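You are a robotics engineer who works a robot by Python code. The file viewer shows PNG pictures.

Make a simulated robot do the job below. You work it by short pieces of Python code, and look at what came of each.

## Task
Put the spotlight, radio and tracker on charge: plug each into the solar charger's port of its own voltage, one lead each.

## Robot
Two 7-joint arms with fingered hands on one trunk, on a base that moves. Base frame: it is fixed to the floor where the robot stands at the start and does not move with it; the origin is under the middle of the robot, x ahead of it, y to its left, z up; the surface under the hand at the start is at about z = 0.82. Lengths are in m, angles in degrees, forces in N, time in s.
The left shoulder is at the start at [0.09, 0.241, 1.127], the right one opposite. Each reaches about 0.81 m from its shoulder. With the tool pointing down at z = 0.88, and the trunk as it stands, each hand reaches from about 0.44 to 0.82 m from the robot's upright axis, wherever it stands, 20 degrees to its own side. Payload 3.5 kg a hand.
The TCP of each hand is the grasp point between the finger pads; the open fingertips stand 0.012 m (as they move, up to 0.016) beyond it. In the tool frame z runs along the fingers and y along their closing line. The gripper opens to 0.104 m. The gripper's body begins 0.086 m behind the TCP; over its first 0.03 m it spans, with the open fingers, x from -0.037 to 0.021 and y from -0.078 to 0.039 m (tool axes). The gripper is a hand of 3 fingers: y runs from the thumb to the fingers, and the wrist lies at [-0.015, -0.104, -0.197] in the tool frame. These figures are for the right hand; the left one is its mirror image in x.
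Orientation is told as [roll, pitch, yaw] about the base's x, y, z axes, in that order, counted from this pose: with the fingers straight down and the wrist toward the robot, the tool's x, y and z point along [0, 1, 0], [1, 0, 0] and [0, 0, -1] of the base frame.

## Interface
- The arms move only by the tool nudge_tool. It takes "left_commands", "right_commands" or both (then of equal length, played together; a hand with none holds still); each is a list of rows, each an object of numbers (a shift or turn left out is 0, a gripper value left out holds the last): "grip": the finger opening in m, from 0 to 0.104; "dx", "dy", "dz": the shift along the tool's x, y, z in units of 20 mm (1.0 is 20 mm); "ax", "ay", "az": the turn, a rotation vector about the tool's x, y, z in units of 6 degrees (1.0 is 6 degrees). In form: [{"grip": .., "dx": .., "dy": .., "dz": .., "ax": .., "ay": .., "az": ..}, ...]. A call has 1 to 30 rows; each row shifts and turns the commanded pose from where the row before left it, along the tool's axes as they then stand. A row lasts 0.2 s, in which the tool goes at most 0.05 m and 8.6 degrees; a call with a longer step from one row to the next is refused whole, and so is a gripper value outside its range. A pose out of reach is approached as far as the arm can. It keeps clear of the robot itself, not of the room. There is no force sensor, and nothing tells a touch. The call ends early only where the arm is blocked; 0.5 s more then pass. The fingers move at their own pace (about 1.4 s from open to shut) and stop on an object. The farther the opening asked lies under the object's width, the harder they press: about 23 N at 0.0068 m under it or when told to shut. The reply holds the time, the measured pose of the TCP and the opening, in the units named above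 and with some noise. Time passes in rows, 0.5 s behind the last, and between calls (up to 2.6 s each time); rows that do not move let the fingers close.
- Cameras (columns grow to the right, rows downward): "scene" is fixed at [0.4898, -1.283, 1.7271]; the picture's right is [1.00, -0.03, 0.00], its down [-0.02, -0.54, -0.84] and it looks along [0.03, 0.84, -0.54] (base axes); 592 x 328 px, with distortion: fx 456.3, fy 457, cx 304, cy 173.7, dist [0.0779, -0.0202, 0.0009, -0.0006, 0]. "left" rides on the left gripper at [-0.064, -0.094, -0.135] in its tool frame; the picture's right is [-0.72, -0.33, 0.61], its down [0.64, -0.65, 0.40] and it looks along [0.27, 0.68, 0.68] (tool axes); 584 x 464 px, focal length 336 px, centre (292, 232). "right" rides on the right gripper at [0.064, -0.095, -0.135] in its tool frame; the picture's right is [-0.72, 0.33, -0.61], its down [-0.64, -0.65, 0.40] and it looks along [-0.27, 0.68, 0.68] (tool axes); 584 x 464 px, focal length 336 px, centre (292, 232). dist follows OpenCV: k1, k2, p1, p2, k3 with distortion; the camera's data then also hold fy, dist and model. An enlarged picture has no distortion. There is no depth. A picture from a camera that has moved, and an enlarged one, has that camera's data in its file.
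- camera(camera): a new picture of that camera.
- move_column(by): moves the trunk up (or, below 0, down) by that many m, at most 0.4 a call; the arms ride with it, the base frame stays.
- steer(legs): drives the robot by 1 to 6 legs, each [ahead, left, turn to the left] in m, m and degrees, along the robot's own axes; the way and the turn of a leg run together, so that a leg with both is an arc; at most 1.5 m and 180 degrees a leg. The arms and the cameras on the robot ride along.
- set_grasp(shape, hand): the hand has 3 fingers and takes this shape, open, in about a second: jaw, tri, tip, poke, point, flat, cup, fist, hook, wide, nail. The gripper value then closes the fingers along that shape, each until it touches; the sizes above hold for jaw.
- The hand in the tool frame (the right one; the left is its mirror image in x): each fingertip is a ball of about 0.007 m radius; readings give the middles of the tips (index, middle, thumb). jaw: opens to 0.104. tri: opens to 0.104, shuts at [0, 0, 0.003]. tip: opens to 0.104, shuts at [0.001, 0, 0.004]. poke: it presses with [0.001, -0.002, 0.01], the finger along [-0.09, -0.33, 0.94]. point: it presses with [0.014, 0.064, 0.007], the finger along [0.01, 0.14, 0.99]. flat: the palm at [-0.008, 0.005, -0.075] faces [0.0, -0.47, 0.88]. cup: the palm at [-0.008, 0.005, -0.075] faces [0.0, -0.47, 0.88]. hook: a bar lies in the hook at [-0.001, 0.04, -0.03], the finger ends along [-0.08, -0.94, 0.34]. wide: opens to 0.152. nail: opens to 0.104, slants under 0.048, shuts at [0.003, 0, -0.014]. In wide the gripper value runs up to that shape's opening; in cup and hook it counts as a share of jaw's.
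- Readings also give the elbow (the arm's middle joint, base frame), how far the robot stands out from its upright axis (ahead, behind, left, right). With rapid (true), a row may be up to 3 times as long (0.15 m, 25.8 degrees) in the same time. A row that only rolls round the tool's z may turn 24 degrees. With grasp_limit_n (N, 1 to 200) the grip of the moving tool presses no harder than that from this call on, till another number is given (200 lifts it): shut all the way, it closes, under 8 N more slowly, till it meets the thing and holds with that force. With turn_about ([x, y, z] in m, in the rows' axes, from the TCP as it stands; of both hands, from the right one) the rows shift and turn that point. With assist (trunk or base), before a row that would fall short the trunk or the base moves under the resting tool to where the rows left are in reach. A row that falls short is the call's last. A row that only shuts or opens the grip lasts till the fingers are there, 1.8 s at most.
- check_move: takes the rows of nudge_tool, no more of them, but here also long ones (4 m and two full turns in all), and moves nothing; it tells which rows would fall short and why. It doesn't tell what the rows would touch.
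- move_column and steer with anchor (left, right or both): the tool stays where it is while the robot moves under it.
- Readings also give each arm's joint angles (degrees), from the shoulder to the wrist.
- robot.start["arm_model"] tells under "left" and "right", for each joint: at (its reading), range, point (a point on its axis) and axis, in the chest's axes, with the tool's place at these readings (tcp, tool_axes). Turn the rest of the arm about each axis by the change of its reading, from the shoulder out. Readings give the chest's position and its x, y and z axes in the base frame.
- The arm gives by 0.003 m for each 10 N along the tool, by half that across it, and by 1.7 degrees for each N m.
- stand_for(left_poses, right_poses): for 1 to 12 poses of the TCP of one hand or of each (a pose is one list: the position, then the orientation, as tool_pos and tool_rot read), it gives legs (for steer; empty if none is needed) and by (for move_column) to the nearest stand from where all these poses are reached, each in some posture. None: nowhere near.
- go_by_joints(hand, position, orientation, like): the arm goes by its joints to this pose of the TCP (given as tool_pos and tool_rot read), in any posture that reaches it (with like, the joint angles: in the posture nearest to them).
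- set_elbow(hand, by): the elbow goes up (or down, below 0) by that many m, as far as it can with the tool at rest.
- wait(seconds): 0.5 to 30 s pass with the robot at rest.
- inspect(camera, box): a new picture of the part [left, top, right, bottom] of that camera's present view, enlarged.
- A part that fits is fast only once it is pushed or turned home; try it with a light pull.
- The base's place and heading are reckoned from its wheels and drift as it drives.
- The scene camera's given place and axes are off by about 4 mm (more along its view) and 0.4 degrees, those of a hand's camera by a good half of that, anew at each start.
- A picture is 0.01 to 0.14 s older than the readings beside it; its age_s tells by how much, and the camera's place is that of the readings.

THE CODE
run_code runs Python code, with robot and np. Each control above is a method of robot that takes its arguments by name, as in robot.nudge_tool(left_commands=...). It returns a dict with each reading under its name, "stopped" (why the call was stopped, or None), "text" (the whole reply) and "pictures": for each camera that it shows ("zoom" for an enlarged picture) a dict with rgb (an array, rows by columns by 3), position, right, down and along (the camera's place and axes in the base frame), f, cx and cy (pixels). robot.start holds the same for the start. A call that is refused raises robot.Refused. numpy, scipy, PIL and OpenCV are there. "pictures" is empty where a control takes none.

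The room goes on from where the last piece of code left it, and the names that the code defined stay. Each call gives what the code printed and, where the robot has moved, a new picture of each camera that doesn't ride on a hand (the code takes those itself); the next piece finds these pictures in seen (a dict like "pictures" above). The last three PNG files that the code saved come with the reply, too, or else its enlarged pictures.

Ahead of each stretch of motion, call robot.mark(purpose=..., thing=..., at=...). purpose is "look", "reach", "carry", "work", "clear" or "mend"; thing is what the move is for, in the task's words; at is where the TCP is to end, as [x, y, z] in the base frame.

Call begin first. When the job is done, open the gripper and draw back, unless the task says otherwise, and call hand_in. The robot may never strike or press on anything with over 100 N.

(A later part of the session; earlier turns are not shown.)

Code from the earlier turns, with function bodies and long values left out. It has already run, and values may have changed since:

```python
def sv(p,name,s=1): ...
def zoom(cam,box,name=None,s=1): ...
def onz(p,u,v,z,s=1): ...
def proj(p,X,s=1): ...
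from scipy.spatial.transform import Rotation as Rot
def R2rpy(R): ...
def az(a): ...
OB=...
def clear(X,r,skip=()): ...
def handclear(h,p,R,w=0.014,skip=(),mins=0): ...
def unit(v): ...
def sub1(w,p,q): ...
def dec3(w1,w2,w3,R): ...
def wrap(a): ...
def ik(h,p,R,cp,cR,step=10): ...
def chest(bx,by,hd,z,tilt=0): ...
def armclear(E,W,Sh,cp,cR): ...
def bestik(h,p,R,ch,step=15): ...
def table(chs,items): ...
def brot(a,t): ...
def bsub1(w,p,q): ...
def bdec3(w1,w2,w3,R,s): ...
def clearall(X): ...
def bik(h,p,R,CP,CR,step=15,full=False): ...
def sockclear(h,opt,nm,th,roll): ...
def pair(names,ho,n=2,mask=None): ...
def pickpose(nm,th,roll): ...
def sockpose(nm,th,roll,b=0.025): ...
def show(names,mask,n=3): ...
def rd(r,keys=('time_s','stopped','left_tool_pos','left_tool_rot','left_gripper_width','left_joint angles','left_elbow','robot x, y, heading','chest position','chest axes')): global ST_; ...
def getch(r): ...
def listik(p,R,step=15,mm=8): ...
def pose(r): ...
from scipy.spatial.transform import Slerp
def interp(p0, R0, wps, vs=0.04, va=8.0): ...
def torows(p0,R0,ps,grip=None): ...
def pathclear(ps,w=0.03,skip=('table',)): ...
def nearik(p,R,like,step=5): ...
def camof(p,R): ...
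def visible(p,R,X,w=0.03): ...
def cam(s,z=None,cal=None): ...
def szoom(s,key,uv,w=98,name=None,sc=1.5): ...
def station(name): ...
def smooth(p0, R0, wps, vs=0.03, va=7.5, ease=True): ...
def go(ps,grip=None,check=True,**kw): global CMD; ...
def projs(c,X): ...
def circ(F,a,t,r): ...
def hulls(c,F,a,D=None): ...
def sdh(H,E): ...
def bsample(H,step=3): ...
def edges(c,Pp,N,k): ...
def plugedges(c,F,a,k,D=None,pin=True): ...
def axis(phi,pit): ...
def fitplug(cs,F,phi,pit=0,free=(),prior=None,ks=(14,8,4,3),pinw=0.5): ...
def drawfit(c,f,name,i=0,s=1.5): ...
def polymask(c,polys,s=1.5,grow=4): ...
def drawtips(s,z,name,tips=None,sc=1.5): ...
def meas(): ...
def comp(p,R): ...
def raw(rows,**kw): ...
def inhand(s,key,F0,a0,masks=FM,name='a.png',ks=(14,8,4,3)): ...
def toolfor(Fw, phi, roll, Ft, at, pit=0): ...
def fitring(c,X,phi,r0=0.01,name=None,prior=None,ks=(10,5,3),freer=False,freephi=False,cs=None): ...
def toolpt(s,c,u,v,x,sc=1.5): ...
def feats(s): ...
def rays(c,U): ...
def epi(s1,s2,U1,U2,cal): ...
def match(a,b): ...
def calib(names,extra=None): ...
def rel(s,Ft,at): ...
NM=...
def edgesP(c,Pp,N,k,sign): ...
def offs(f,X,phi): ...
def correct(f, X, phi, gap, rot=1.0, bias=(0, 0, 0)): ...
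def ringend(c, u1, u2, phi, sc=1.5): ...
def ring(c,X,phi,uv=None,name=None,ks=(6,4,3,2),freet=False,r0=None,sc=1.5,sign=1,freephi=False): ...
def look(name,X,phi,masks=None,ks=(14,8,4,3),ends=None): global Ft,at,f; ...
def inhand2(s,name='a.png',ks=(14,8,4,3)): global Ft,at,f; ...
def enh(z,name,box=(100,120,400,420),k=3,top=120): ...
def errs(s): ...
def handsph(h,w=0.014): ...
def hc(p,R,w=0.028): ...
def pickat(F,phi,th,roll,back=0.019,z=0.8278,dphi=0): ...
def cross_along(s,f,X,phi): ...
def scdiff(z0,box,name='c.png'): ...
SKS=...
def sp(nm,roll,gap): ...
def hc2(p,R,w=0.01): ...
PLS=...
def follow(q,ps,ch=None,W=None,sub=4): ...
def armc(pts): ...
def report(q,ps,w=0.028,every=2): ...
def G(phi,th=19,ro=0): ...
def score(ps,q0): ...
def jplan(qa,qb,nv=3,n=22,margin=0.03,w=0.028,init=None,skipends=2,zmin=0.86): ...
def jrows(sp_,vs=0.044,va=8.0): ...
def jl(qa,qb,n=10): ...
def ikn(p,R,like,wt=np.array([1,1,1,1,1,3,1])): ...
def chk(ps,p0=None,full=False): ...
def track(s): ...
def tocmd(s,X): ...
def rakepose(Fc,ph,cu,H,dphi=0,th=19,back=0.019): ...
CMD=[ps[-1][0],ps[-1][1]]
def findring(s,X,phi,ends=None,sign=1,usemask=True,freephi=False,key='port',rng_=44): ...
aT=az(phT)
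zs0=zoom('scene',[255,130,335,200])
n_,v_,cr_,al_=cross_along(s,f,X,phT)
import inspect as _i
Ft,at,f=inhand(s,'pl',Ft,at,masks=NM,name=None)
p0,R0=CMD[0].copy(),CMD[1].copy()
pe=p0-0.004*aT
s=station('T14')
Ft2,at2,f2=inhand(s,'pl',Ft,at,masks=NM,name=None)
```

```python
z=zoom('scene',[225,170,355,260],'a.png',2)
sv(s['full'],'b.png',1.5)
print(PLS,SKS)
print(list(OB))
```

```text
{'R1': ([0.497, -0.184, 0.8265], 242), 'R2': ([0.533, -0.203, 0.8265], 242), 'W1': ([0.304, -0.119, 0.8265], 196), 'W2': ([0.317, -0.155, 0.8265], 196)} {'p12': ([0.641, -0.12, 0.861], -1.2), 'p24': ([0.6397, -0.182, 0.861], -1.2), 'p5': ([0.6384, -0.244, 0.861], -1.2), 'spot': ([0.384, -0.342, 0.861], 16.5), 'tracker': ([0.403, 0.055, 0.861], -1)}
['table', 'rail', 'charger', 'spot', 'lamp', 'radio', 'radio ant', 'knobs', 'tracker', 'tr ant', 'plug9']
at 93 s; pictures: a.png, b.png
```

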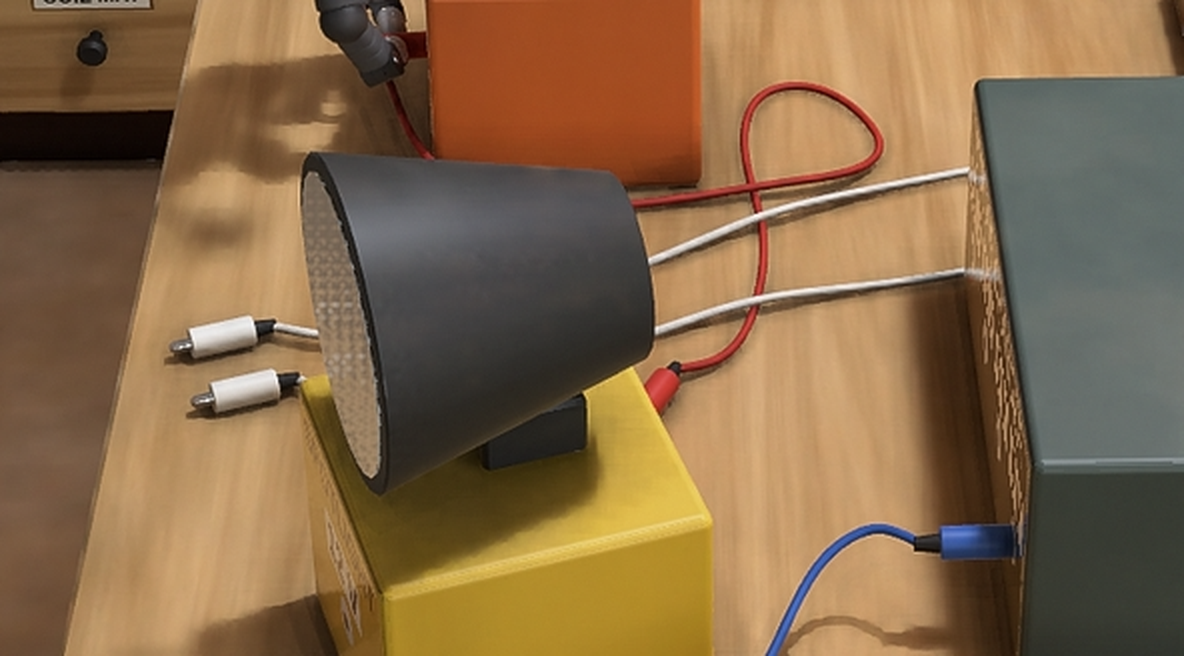

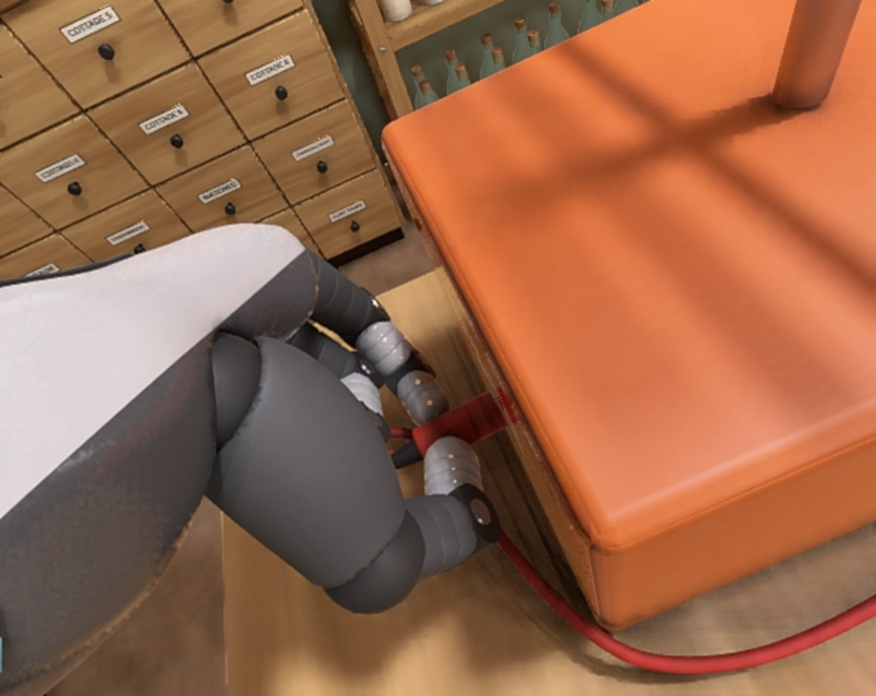

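```python
print(onz(z,675/2,368/2,0.8265), onz(z,657/2,400/2,0.8265))
Fr=np.array([0.4937,-0.1827,0.8265]); phr=242.6
print(Fr-0.028*az(phr),Fr-0.036*az(phr))
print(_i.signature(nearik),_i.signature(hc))
q0=np.array(ST_['left_joint angles'],float)
for dphi in (0,5,10,15):
    ph_,Rh=pickat(Fr,phr,19,0,back=0.0195,z=0.828,dphi=dphi)
    p0,R0=CMD
    w1=(p0-0.010*aT+[0,0,0.030],R0)
    sl=Slerp([0,1],Rot.from_matrix([R0,Rh]))
    wps=[w1,(np.array([0.362,0.0,0.915]),sl(0.12).as_matrix()),(np.array([0.39,-0.08,0.92]),sl(0.45).as_matrix()),(np.array([0.47,-0.145,0.90]),sl(0.85).as_matrix()),(ph_+[0,0,0.04],Rh)]
    ps=smooth(p0,R0,wps,0.035,8)
    print(dphi,len(ps),chk(ps),pathclear(ps,0.026),hc(ph_,Rh,0.026))
    if dphi==10: qe=report(q0,ps,0.026,2)
```

```text
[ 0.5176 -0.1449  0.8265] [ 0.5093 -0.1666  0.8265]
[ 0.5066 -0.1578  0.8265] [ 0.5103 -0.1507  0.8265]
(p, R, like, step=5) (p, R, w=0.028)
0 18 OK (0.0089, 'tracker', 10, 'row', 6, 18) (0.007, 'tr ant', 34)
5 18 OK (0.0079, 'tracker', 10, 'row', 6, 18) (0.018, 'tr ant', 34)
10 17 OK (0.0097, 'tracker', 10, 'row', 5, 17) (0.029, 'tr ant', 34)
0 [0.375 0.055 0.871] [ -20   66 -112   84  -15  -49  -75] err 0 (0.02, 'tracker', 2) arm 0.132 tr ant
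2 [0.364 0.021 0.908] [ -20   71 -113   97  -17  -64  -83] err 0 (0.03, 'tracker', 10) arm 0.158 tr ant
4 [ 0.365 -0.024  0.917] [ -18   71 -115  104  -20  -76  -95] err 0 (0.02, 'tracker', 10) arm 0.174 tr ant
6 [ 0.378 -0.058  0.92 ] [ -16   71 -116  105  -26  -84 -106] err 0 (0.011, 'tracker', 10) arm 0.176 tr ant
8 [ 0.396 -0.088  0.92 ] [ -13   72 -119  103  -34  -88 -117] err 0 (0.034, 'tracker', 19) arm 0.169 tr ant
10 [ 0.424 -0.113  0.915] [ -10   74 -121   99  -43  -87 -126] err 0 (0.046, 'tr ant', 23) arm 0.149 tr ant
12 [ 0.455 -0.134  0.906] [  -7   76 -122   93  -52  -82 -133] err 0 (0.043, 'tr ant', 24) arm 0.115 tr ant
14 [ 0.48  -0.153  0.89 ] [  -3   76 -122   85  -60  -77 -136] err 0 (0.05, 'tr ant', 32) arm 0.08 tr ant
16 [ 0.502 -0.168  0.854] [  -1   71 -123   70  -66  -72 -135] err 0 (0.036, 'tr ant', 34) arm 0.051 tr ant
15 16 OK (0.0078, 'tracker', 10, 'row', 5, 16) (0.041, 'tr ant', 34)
at 93 s; pictures: scene
```

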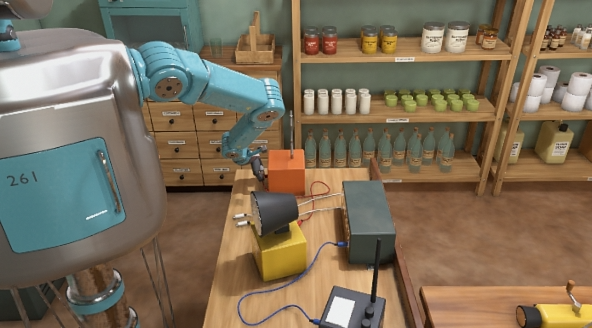

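```python
Fr=np.array([0.497,-0.181,0.8265]); phr=243
ph_,Rh=pickat(Fr,phr,19,0,back=0.0195,z=0.828,dphi=8)
p0,R0=CMD[0].copy(),CMD[1].copy()
w1=(p0-0.008*aT+[0,0,0.030],R0)
sl=Slerp([0,1],Rot.from_matrix([R0,Rh]))
wps=[w1,(np.array([0.356,0.0,0.922]),sl(0.12).as_matrix()),(np.array([0.382,-0.088,0.93]),sl(0.45).as_matrix()),(np.array([0.47,-0.15,0.905]),sl(0.85).as_matrix()),(ph_+[0,0,0.04],Rh)]
ps=[(p0-0.002*aT+[0,0,0.010],R0)]+smooth(p0-0.002*aT+[0,0,0.010],R0,wps,0.035,8)
print(len(ps),chk(ps),pathclear(ps[2:],0.026))
if pathclear(ps[2:],0.026)[0]>0.015 and chk(ps)=='OK':
    robot.mark(purpose='clear',thing='red lead plug in the tracker socket',at=[float(x) for x in w1[0]])
    raw([dict(grip=0.026)],grasp_limit_n=10)
    robot.mark(purpose='reach',thing='free plug of the red lead',at=[float(x) for x in ps[-1][0]])
    r=go(ps)
    s=station('R1h'); errs(s); sv(s['full'],'b.png',1.5)
    z=szoom(s,'pl',proj(cam(s),Fr-0.012*az(phr)),110,'a.png')
    zoom('scene',[255,130,335,200],'c.png',1.5)
```

```text
18 OK (0.0192, 'tracker', 10, 'row', 4, 16)
time_s 94.8; stopped None; left_tool_pos [0.3827, 0.0551, 0.8491]; left_tool_rot [-21.1, 5.2, 92.6]; left_gripper_width 0.0269; left_joint angles [-19.7, 63.2, -111.2, 77.8, -13.0, -45.7, -75.6]; left_elbow [0.4164, -0.1833, 1.2477]; chest position [0.0003, -0.4591, 1.391]; left_fingertips [[-0.0018, 0.0204, -0.0139], [0.0083, -0.0038, -0.0484], [-0.0017, -0.0221, -0.015]]; 
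time_s 98.9; stopped None; left_tool_pos [0.5026, -0.1634, 0.8519]; left_tool_rot [-18.8, 0.2, -19.0]; left_gripper_width 0.0272; left_joint angles [-2.6, 70.4, -122.1, 68.3, -67.9, -72.3, -134.1]; left_elbow [0.4554, -0.2115, 1.2647]; chest position [0.0011, -0.4585, 1.3889]; left_fingertips [[-0.0018, 0.0204, -0.0139], [0.0083, -0.0038, -0.0484], [-0.0023, -0.0201, -0.0154]]; 
err [-2.1461  1.3407 -0.8082] reading [-2.5173  2.3616 -1.8597] fk [-2.0076  2.4346 -1.3143]
at 99 s; pictures: scene, b.png, a.png, c.png
```

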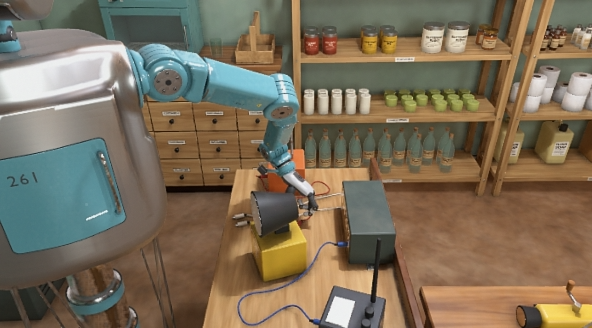

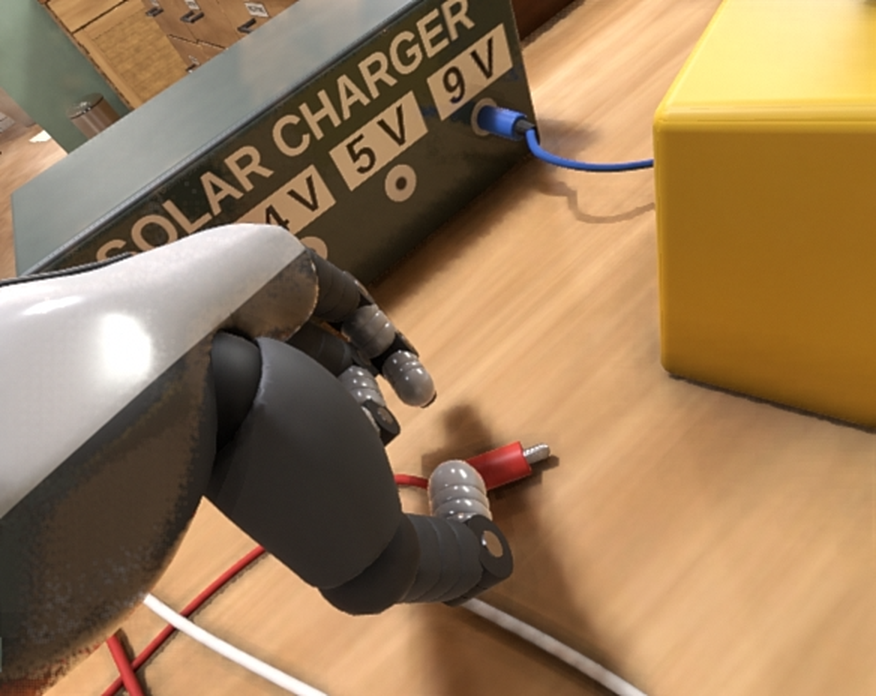

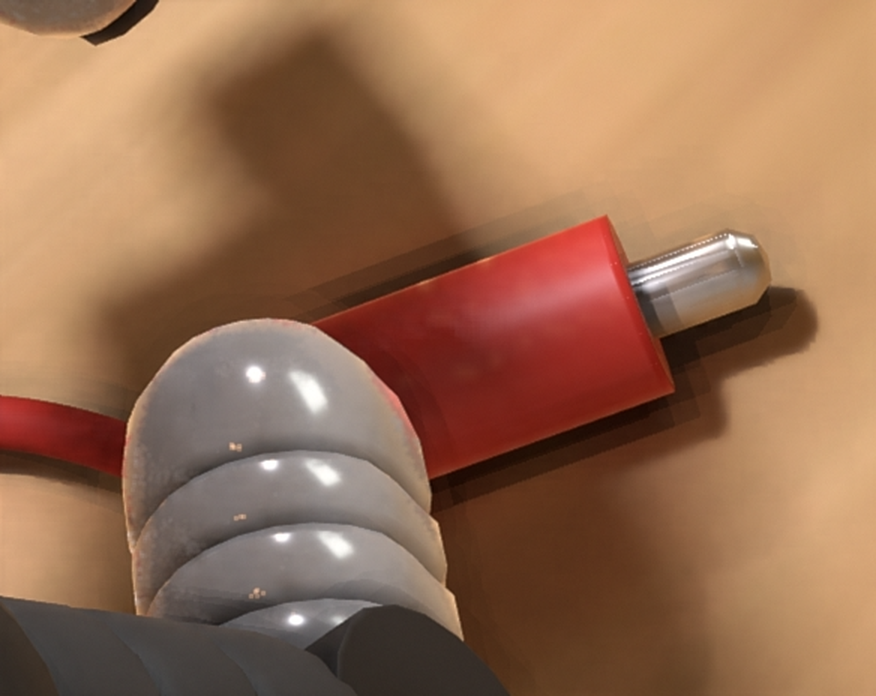

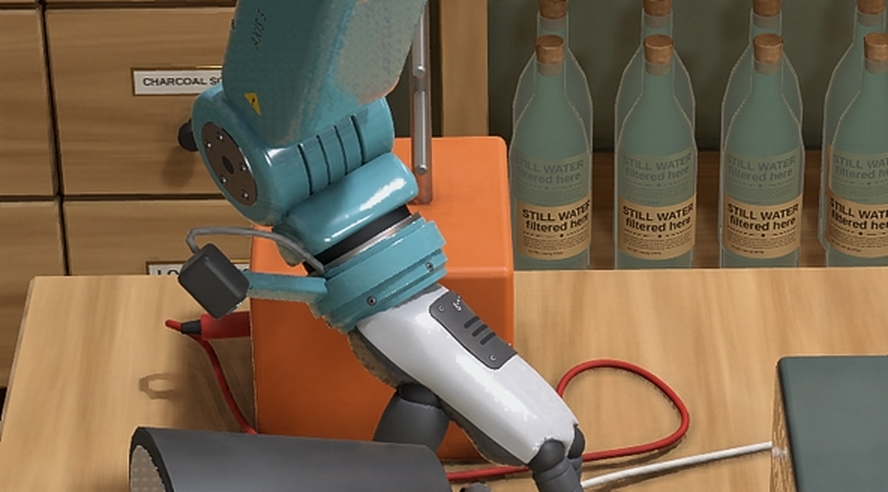

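```python
print(NM)
c=polymask(cam(s,s['z']['pl']),[[(110,300),(330,300),(440,420),(470,690),(110,690)]])
F0_=onz(c,640/1.5,302/1.5,0.8265); print(F0_)
fr=fitplug([c],F0_,phr,0,prior=lambda F,ph,pit:[(F[2]-0.8265)*1000*3,pit*2])
print(fr['F'],fr['phi'],fr['pit'],fr['sd'],fr['med']); drawfit(c,fr,'a.png')
fr2=fitplug([c],fr['F'],fr['phi'],0); print(fr2['F'],fr2['phi'],fr2['pit'])
```

```text
[[(0, 0), (270, 100), (355, 270), (355, 325), (225, 385), (120, 420), (0, 500)], [(205, 545), (235, 465), (335, 418), (430, 460), (490, 570), (500, 695), (0, 695), (0, 520), (70, 520), (90, 600)]]
[ 0.4941 -0.1825  0.8265]
[ 0.4933 -0.1822  0.8281] 242.24900848275843 -0.2778086140001994 [0.0802 0.0587 0.1846 0.2654 0.4976] 0.22736733720873303
[ 0.4933 -0.1823  0.828 ] 242.6008058461075 -0.9362192822738578
at 99 s; pictures: a.png
```

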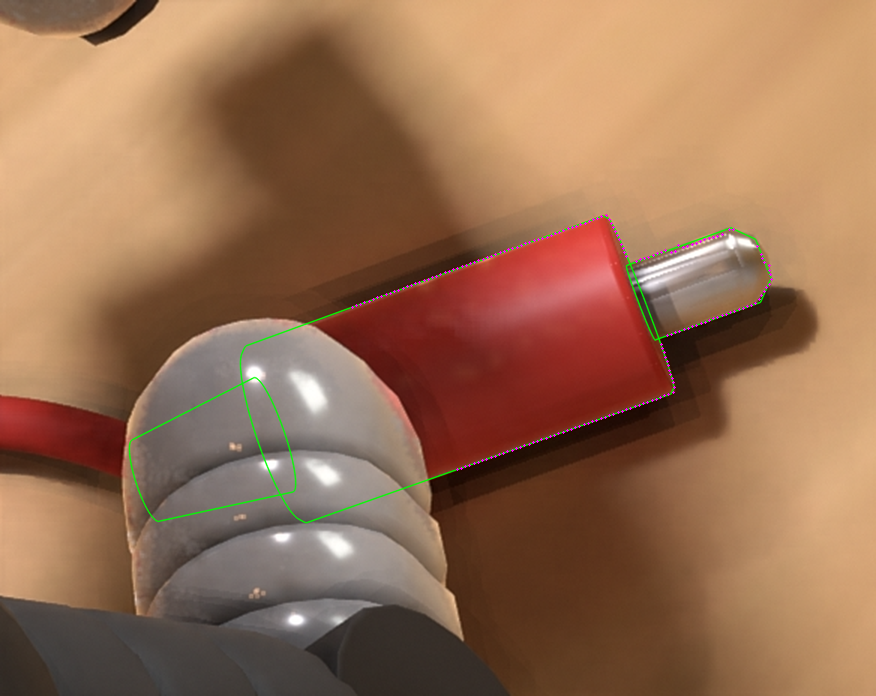

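```python
Fc=tocmd(s,np.array([0.4940,-0.1826,0.8265])); print(Fc)
pk,Rk=pickat(Fc,242.4,19,0,back=0.0195,z=0.8282,dphi=7)
ps=[(pk+[0,0,0.020],Rk),(pk+[0,0,0.007],Rk),(pk,Rk)]
print(chk(ps),hc(pk,Rk,0.026),hc2(pk,Rk,0.026))
robot.mark(purpose='reach',thing='free plug of the red lead',at=[float(x) for x in pk])
r=go(ps)
s=station('R1k'); errs(s); z=szoom(s,'pl',(312,282),120,'b.png')
Fw=np.array([0.494,-0.1826,0.8275]); Ft,at,f=inhand(s,'pl',s['R'].T@(Fw-s['p']),s['R'].T@az(242.4),masks=NM,name='a.png')
print([ (s['p']+s['R']@t).round(4) for t in s['tips']])
```

```text
[ 0.4939 -0.1819  0.826 ]
OK (0.022, 'tr ant', 34) (0.019787973698660845, 'table', 11)
time_s 99.8; stopped None; left_tool_pos [0.5014, -0.1658, 0.8147]; left_tool_rot [-18.9, 0.1, -20.7]; left_gripper_width 0.0272; left_joint angles [-5.4, 61.7, -121.2, 55.0, -66.7, -70.4, -129.9]; left_elbow [0.4293, -0.2138, 1.2272]; chest position [0.001, -0.4585, 1.3889]; left_fingertips [[-0.0018, 0.0204, -0.0139], [0.0083, -0.0038, -0.0484], [-0.0023, -0.0201, -0.0154]]; 
err [-1.0271  0.5658  0.8444] reading [-0.7618  0.9289  0.7403] fk [-0.8354  2.1136 -0.2314]
world F [ 0.4934 -0.1834  0.8271] phi -117.40 pit -0.57 | tool F [-21.7968  -1.0817  -5.5611] tilt 19.42 side -6.64 sd [0.0717 0.0475 0.1184 0.2664 0.3913] 182
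[array([ 0.5212, -0.1708,  0.8285]), array([ 0.5059, -0.1428,  0.8579]), array([ 0.4833, -0.1564,  0.8301])]
at 100 s; pictures: scene, b.png, a.png
```

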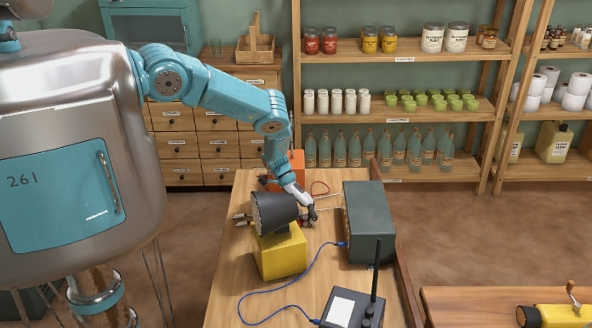

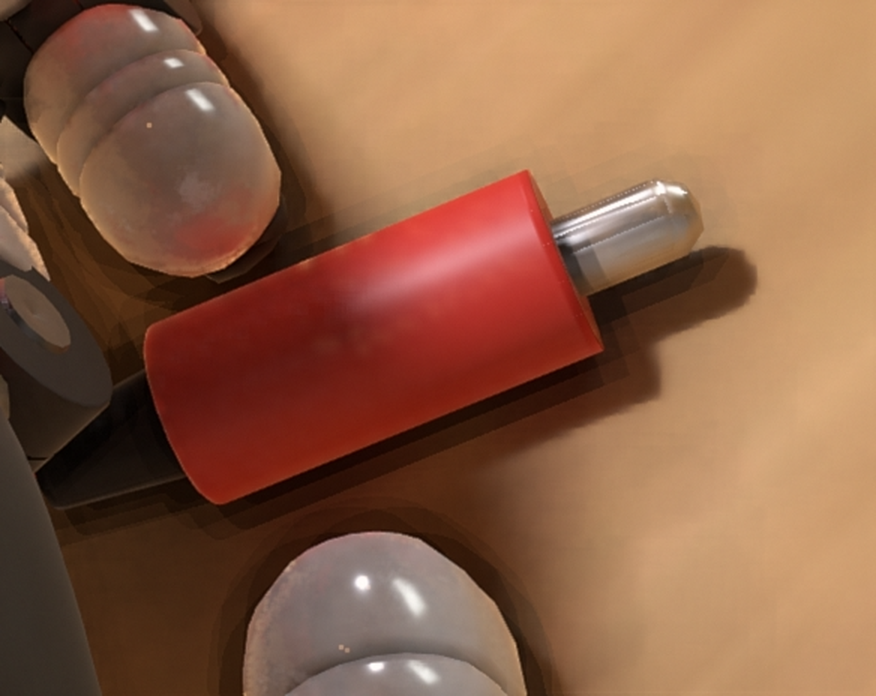

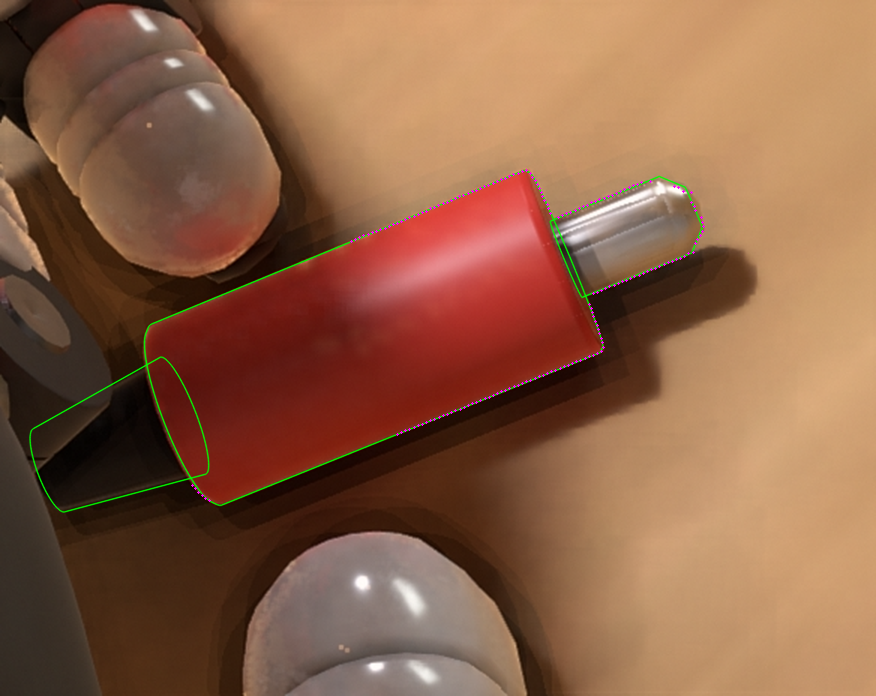

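```python
raw([dict(grip=0.0)],grasp_limit_n=5)
s=station('R1c'); z=szoom(s,'pl',(312,282),120,'b.png'); print(s['w'])
raw([dict(grip=0.0)],grasp_limit_n=10)
p0,R0=CMD[0].copy(),CMD[1].copy()
robot.mark(purpose='carry',thing='free plug of the red lead to the 5 V port',at=[0.61,-0.244,0.85])
r=go([(p0+[0,0,0.009],R0),(p0+[0,0,0.018],R0)])
s=station('R1l'); errs(s); z=szoom(s,'pl',(312,282),120)
Ft,at,f=inhand(s,'pl',np.array([-0.0215,-0.003,-0.0055]),unit(np.array([-0.945,-0.04,0.325])),masks=NM,name='a.png')
```

```text
time_s 101.5; stopped None; left_tool_pos [0.5016, -0.1659, 0.8147]; left_tool_rot [-18.8, 0.1, -20.5]; left_gripper_width 0.0079; left_joint angles [-5.3, 61.7, -121.2, 55.1, -66.7, -70.4, -130.0]; left_elbow [0.4293, -0.2138, 1.2272]; chest position [0.001, -0.4585, 1.3889]; left_fingertips [[-0.0029, 0.0101, -0.014], [0.008, -0.0026, -0.0538], [-0.0032, -0.0125, -0.0148]]; 
0.0079
time_s 102.2; stopped None; left_tool_pos [0.5015, -0.1659, 0.8148]; left_tool_rot [-18.8, 0.1, -20.5]; left_gripper_width 0.0065; left_joint angles [-5.3, 61.8, -121.2, 55.1, -66.7, -70.4, -130.0]; left_elbow [0.4293, -0.2138, 1.2272]; chest position [0.001, -0.4585, 1.3889]; left_fingertips [[-0.0032, 0.0097, -0.0137], [0.0083, -0.0019, -0.0584], [-0.0025, -0.0127, -0.0151]]; 
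time_s 103.0; stopped None; left_tool_pos [0.5013, -0.1686, 0.834]; left_tool_rot [-18.7, 0.1, -20.5]; left_gripper_width 0.0064; left_joint angles [-3.7, 66.4, -121.3, 62.5, -67.9, -71.3, -133.1]; left_elbow [0.4427, -0.2128, 1.2462]; chest position [0.0009, -0.4585, 1.3889]; left_fingertips [[-0.0032, 0.0097, -0.0137], [0.0077, -0.0014, -0.0592], [-0.0025, -0.0127, -0.0151]]; 
err [-1.2462  0.1371  2.245 ] reading [-0.8618 -1.8711  2.0403] fk [-1.3106 -0.2753  0.6673]
world F [ 0.4897 -0.1819  0.8468] phi -113.64 pit -5.39 | tool F [-21.3554  -5.1324  -6.0788] tilt 24.03 side -2.97 sd [0.0985 0.0453 0.154  0.2424 0.366 ] 159
at 103 s; pictures: scene, b.png, a.png
```

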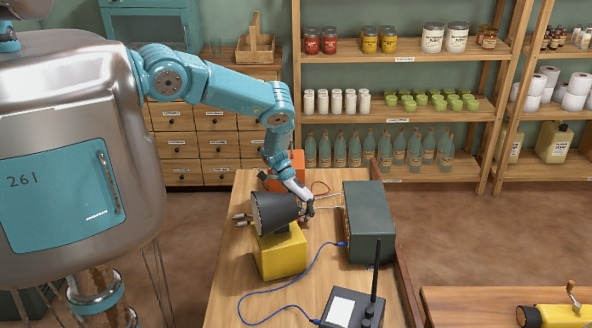

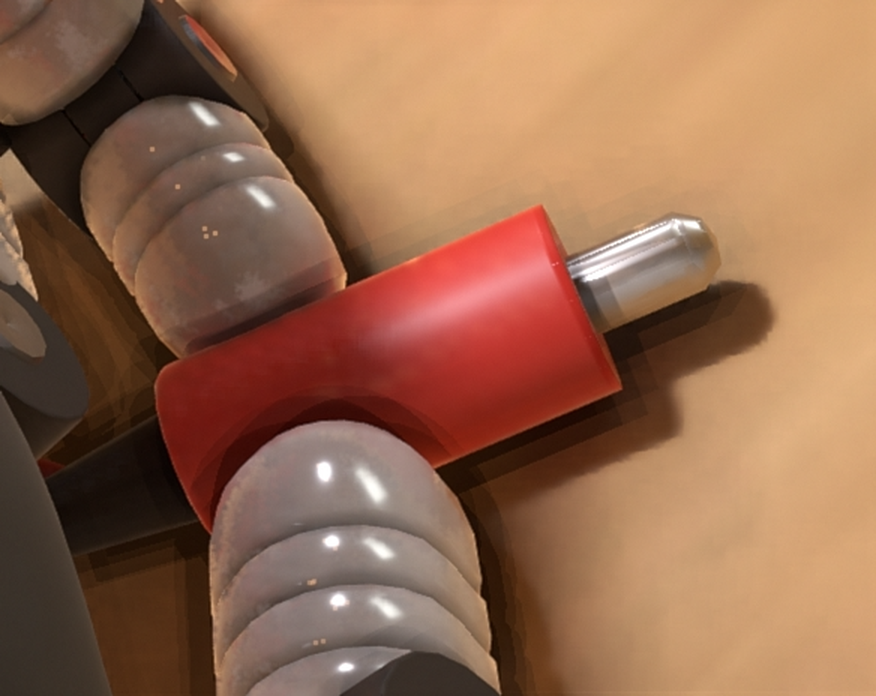

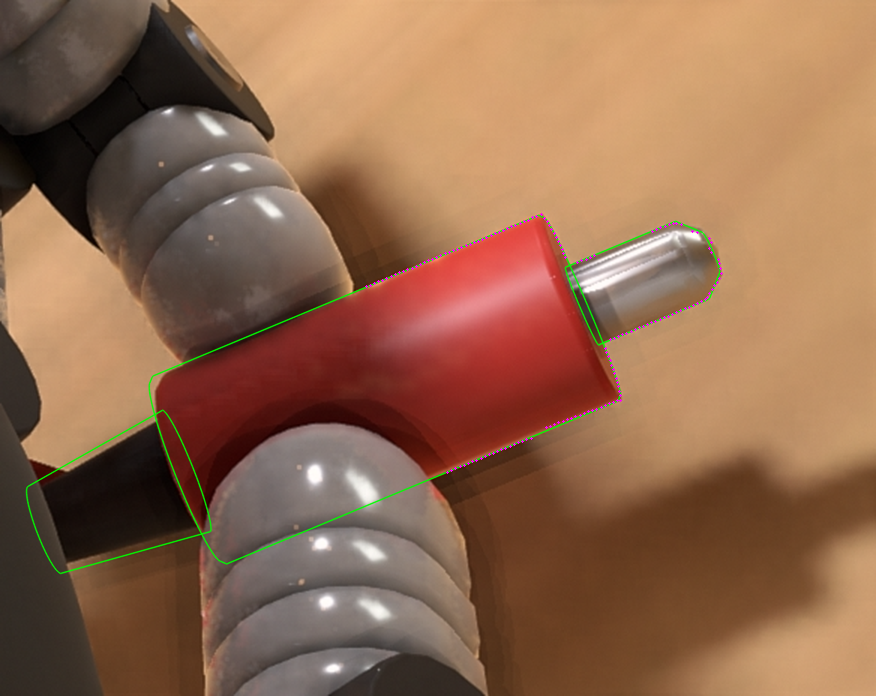

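```python
X5=np.array([0.6378,-0.2444,0.861]); phC=-1.2; aC=az(phC)
Ft=np.array([-0.0212,-0.004,-0.0055]); at=unit(np.array([-np.cos(np.radians(20)),np.sin(np.radians(-3.5)),np.sin(np.radians(20))]))
q0=np.array(ST_['left_joint angles'],float)
for roll in (-20,-25,-30,-35,-40,-45):
    pe,Re=toolfor(X5-0.027*aC,phC,roll,Ft,at); pf,_=toolfor(X5+0.005*aC,phC,roll,Ft,at)
    p0,R0=CMD; sl=Slerp([0,1],Rot.from_matrix([R0,Re]))
    wps=[(p0+[0.012,-0.003,0.022],sl(0.1).as_matrix()),(np.array([0.55,-0.20,0.868]),sl(0.55).as_matrix()),(pe-0.012*aC+[0,0.003,0.004],sl(0.95).as_matrix()),(pe,Re)]
    ps=smooth(p0,R0,wps,0.022,8)
    ps2=ps+interp(pe,Re,[(pf,Re,0.008)])
    o=follow(q0,ps2)
    print(roll,len(ps),chk(ps2),pathclear(ps,0.008),hc(pe,Re,0.008),hc2(pf,Re,0.008),np.round(o[len(ps)-1][0]),np.round(o[-1][0]),min(armc(a[2])[0] for a in o))
```

```text
-20 16 OK (-0.0093, 'lamp', 34, 'row', 14, 16) (-0.004, 'lamp', 34) (0.01648910374832937, 'charger', 3) [  23.   84. -101.   90.   37.  -34. -143.] [  25.   83. -101.   83.   46.  -31. -154.] 0.020771747505756145
-25 16 OK (0.0029, 'lamp', 34, 'row', 14, 16) (0.006, 'lamp', 34) (0.016489103748329285, 'charger', 3) [  23.   85. -103.   89.   31.  -27. -136.] [  25.   84. -104.   82.   43.  -24. -149.] 0.0300729211965136
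-30 16 OK (0.0156, 'lamp', 34, 'row', 14, 16) (0.017, 'lamp', 34) (0.016489103748329355, 'charger', 3) [  22.   85. -105.   88.   20.  -21. -125.] [  26.   84. -107.   81.   35.  -16. -140.] 0.03970782552115472
-35 17 OK (0.0285, 'lamp', 34, 'row', 15, 17) (0.029, 'lamp', 34) (0.016489103748329327, 'charger', 3) [  20.   85. -106.   87.    1.  -15. -105.] [  26.   84. -110.   80.   14.  -10. -117.] 0.045490132178520395
-40 17 OK (0.0289, 'tr ant', 34, 'row', 0, 17) (0.037, 'plug9', 2) (0.016489103748329383, 'charger', 3) [  16.   85. -104.   85.  -30.  -13.  -72.] [  15.   84. -100.   78.  -37.   -6.  -66.] 0.044710175516585515
-45 17 OK (0.0281, 'tr ant', 34, 'row', 0, 17) (0.04, 'plug9', 2) (0.01648910374832937, 'charger', 3) [  13.   84. -104.   82.  -62.  -15.  -40.] [  13.   83. -101.   75.  -84.  -11.  -17.] 0.04392023488357562
at 103 s; pictures: scene
```

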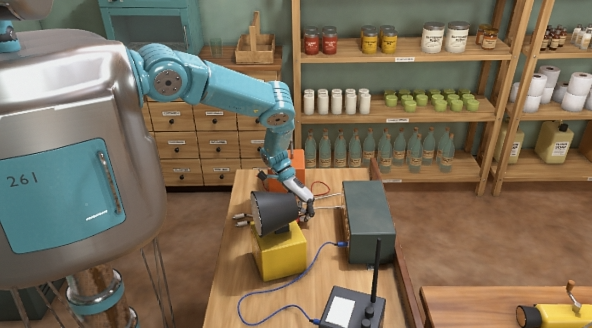

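```python
roll=-33
pe,Re=toolfor(X5-0.025*aC,phC,roll,Ft,at)
p0,R0=CMD[0].copy(),CMD[1].copy(); sl=Slerp([0,1],Rot.from_matrix([R0,Re]))
wps=[(p0+[0.012,-0.003,0.022],sl(0.1).as_matrix()),(np.array([0.55,-0.20,0.868]),sl(0.55).as_matrix()),(pe-0.010*aC+[0,0.003,0.003],sl(0.95).as_matrix()),(pe,Re)]
ps=smooth(p0,R0,wps,0.022,8)
print(len(ps),pathclear(ps,0.008))
robot.mark(purpose='carry',thing='free plug of the red lead to the 5 V port',at=[float(x) for x in pe])
r=go(ps)
s,X=look('P5a',X5,phC); errs(s)
sv(s['full'],'c.png',1.5)
```

```text
17 (0.0239, 'lamp', 34, 'row', 15, 17)
time_s 106.9; stopped None; left_tool_pos [0.5931, -0.2494, 0.8478]; left_tool_rot [-17.8, 32.7, 92.7]; left_gripper_width 0.0058; left_joint angles [18.6, 85.4, -102.5, 87.3, 12.3, -17.3, -117.1]; left_elbow [0.4933, -0.2285, 1.3371]; chest position [0.001, -0.4585, 1.3889]; left_fingertips [[-0.0032, 0.0097, -0.0137], [0.0077, -0.0014, -0.0592], [-0.0025, -0.0127, -0.0151]]; 
err [-1.1466 -1.7524 -1.7557] [ 0.0547 -0.5249 -0.3275]
world F [ 0.6118 -0.2465  0.8602] phi -2.75 pit -0.58 | tool F [-21.3779  -5.0015  -5.9164] tilt 21.06 side -4.23 sd [0.072  0.0084 0.1898 0.0646 0.9977] 165
ring (array([ 0.6384, -0.2458,  0.8624]), -1.2, 0.1, 0.375, 349)
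tip gap 17.5 left -1.4 up -2.3 | dphi -1.5 pit -0.6
cross -1.5 toward camera -2.2
err [-1.1466 -1.7524 -1.7557] reading [-1.3681 -1.5693 -1.2086] fk [-0.8485 -0.7645 -1.1412]
at 107 s; pictures: scene, a.png, b.png, c.png
```

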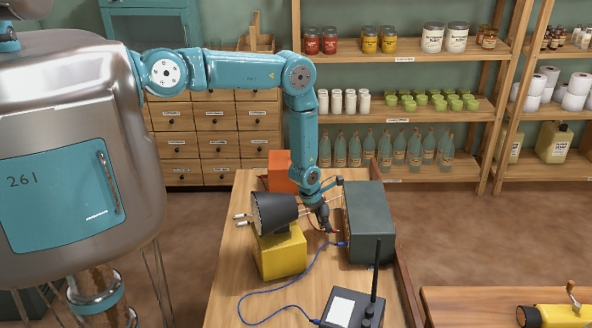

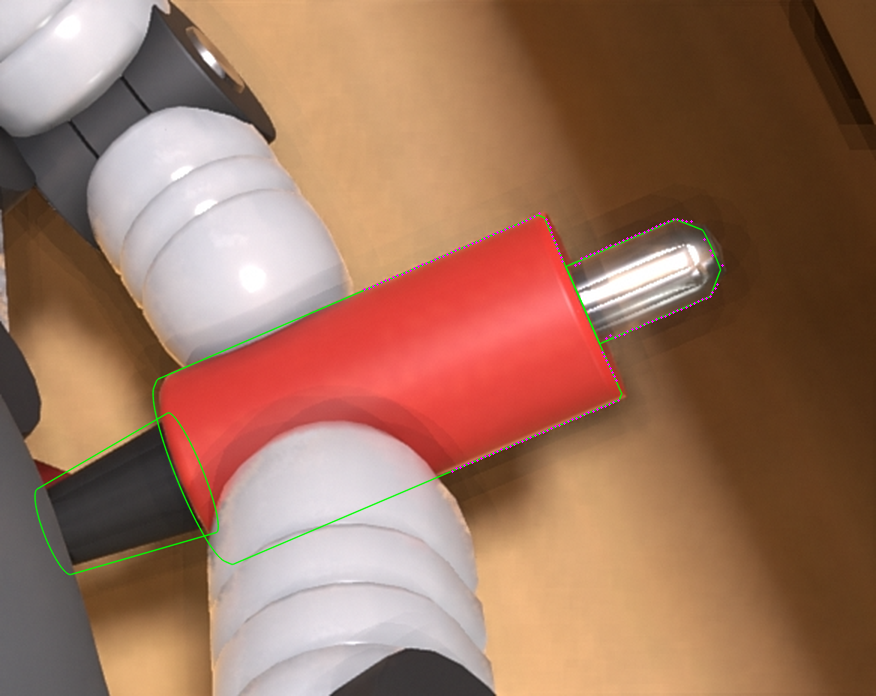

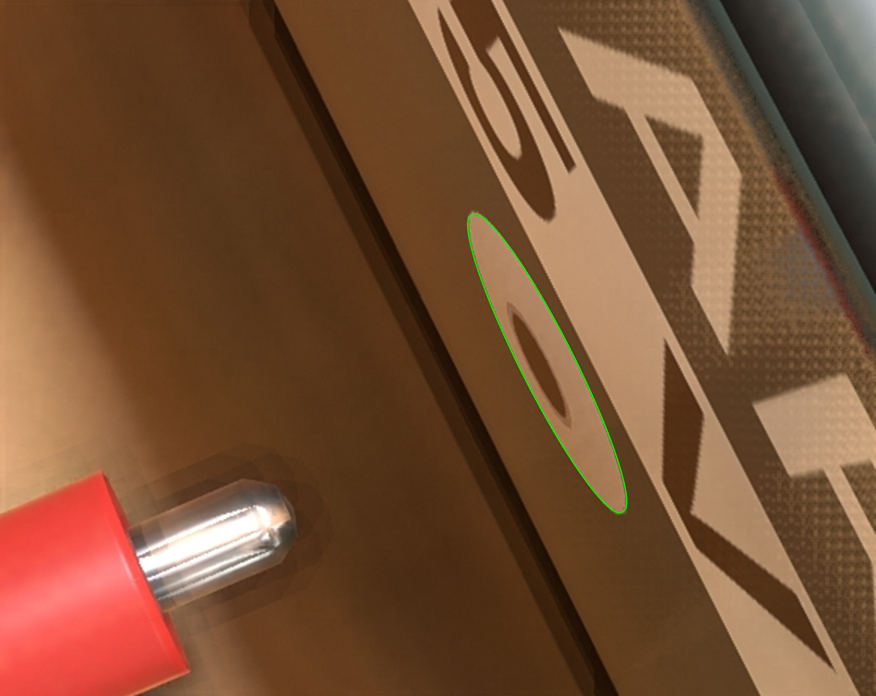

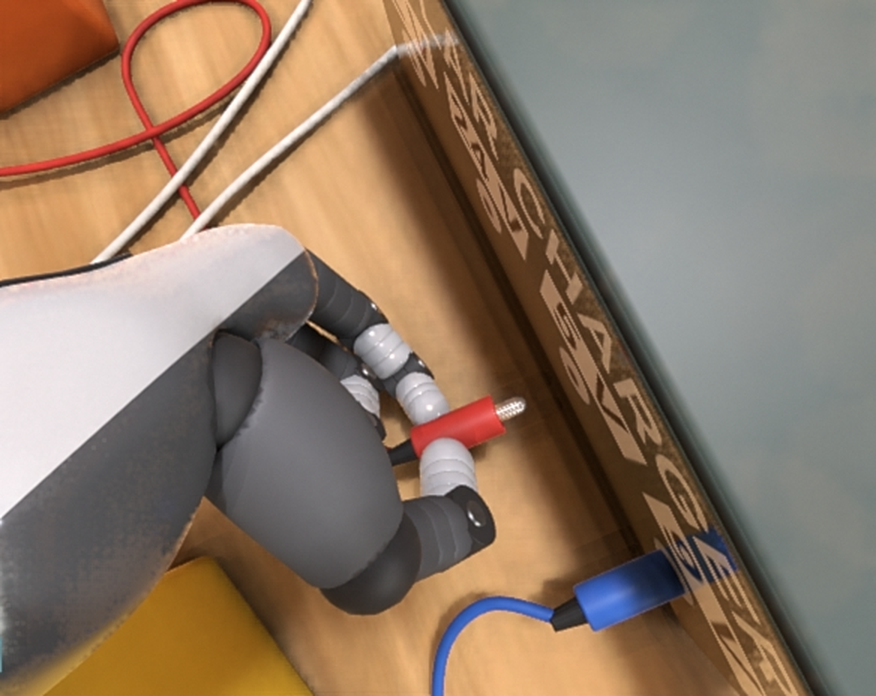

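```python
n_,v_,_,_=cross_along(s,f,X,phC); X5m=X.copy()
pe,Re=correct(f,X,phC,0.003,1.0,bias=-0.0013*v_)
print((pe-CMD[0])*1000,R2rpy(Re))
p0,R0=CMD[0].copy(),CMD[1].copy()
ps=[(pe-0.008*aC,Re),(pe-0.003*aC,Re),(pe,Re)]
robot.mark(purpose='carry',thing='free plug of the red lead to the 5 V port',at=[float(x) for x in pe])
r=go(ps,grip=0.0,grasp_limit_n=20)
s,X=look('P5b',X5m,phC); errs(s)
```

```text
cross -1.5 toward camera -2.2
[14.7724  0.3565  3.2936] [-18.4266  32.9792  94.1362]
time_s 108.0; stopped None; left_tool_pos [0.6081, -0.2489, 0.8524]; left_tool_rot [-18.4, 32.8, 93.9]; left_gripper_width 0.0057; left_joint angles [20.2, 85.6, -102.9, 85.4, 18.0, -15.9, -121.5]; left_elbow [0.4893, -0.2322, 1.3389]; chest position [0.0011, -0.4585, 1.3889]; left_fingertips [[-0.004, 0.0076, -0.0141], [0.0077, -0.0014, -0.0592], [-0.0033, -0.0135, -0.015]]; 
err [-0.4633 -0.8131  0.6798] [ 0.1399 -0.2564 -0.2623]
world F [ 0.6271 -0.2435  0.8673] phi 0.83 pit 0.01 | tool F [-22.0231  -4.7494  -7.4321] tilt 19.93 side -2.56 sd [0.056  0.008  0.1668 0.0617 0.8344] 168
ring (array([ 0.6394, -0.2454,  0.8637]), -1.2, 0.1, 0.314, 334)
tip gap 3.3 left 1.9 up 3.6 | dphi 2.0 pit 0.0
cross 2.0 toward camera 3.6
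err [-0.4633 -0.8131  0.6798] reading [-1.1405 -1.4258  0.0978] fk [-1.4374 -0.7648 -1.1724]
at 108 s; pictures: scene, a.png, b.png
```

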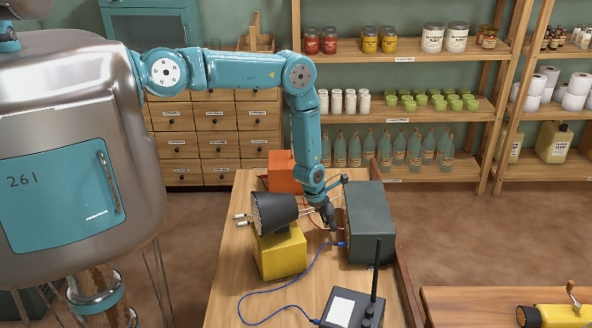

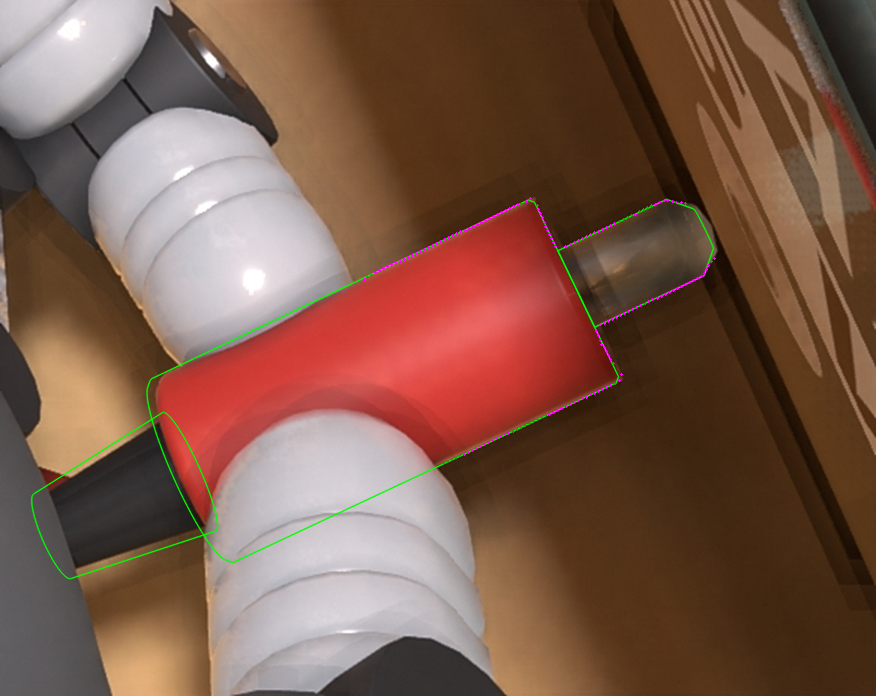

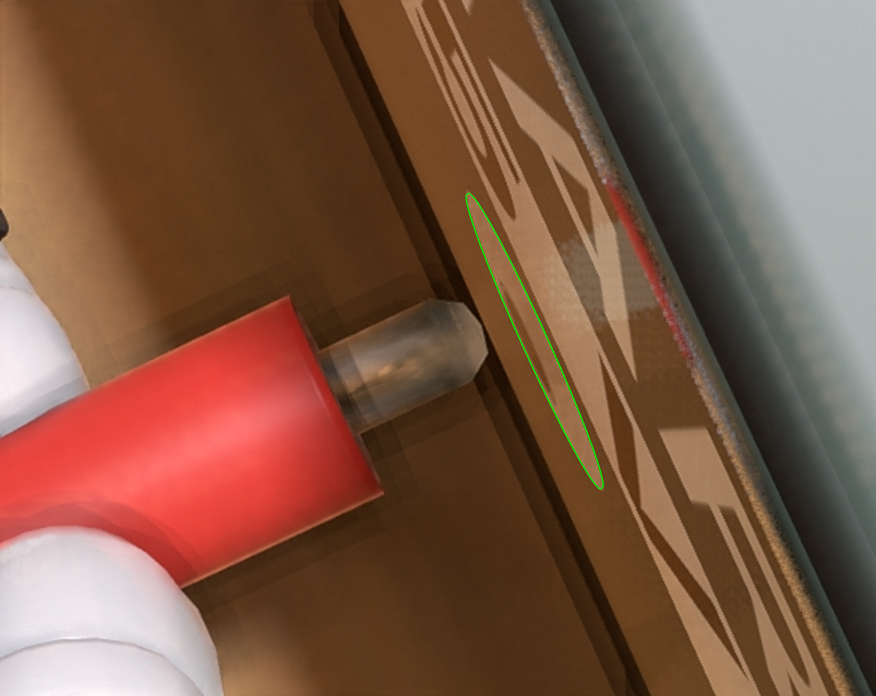

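```python
n_,v_,_,_=cross_along(s,f,X,phC); X5m=X.copy()
pe,Re=correct(f,X,phC,0.0012,0.5,bias=-0.0018*v_)
print((pe-CMD[0])*1000,R2rpy(Re))
robot.mark(purpose='carry',thing='free plug of the red lead to the 5 V port',at=[float(x) for x in pe])
r=go([(pe,Re)])
s,X=look('P5c',X5m,phC); errs(s)
```

```text
cross 2.0 toward camera 3.6
[ 1.9917 -1.51   -1.7697] [-18.4233  32.9789  93.1209]
time_s 108.9; stopped None; left_tool_pos [0.6113, -0.2511, 0.8496]; left_tool_rot [-18.3, 32.8, 93.1]; left_gripper_width 0.0057; left_joint angles [20.6, 85.2, -103.0, 84.5, 18.9, -15.4, -123.1]; left_elbow [0.4934, -0.2343, 1.3371]; chest position [0.001, -0.4584, 1.3889]; left_fingertips [[-0.0039, 0.009, -0.0145], [0.0077, -0.0014, -0.0592], [-0.0032, -0.012, -0.0149]]; 
err [-0.2467 -1.4424 -0.9444] [ 0.1603 -0.2912 -0.0363]
world F [ 0.6296 -0.2458  0.8637] phi 0.20 pit 0.20 | tool F [-22.1891  -4.5306  -7.2145] tilt 19.65 side -2.54 sd [0.036  0.0077 0.1508 0.0585 0.5998] 171
ring (array([ 0.639 , -0.2457,  0.8603]), -1.2, 0.1, 0.373, 280)
tip gap 0.3 left -0.1 up 3.4 | dphi 1.4 pit 0.2
cross -0.0 toward camera 3.4
err [-0.2467 -1.4424 -0.9444] reading [ 0.0679 -2.1158 -0.9325] fk [-0.5005 -1.5812 -0.8154]
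at 109 s; pictures: scene, a.png, b.png
```

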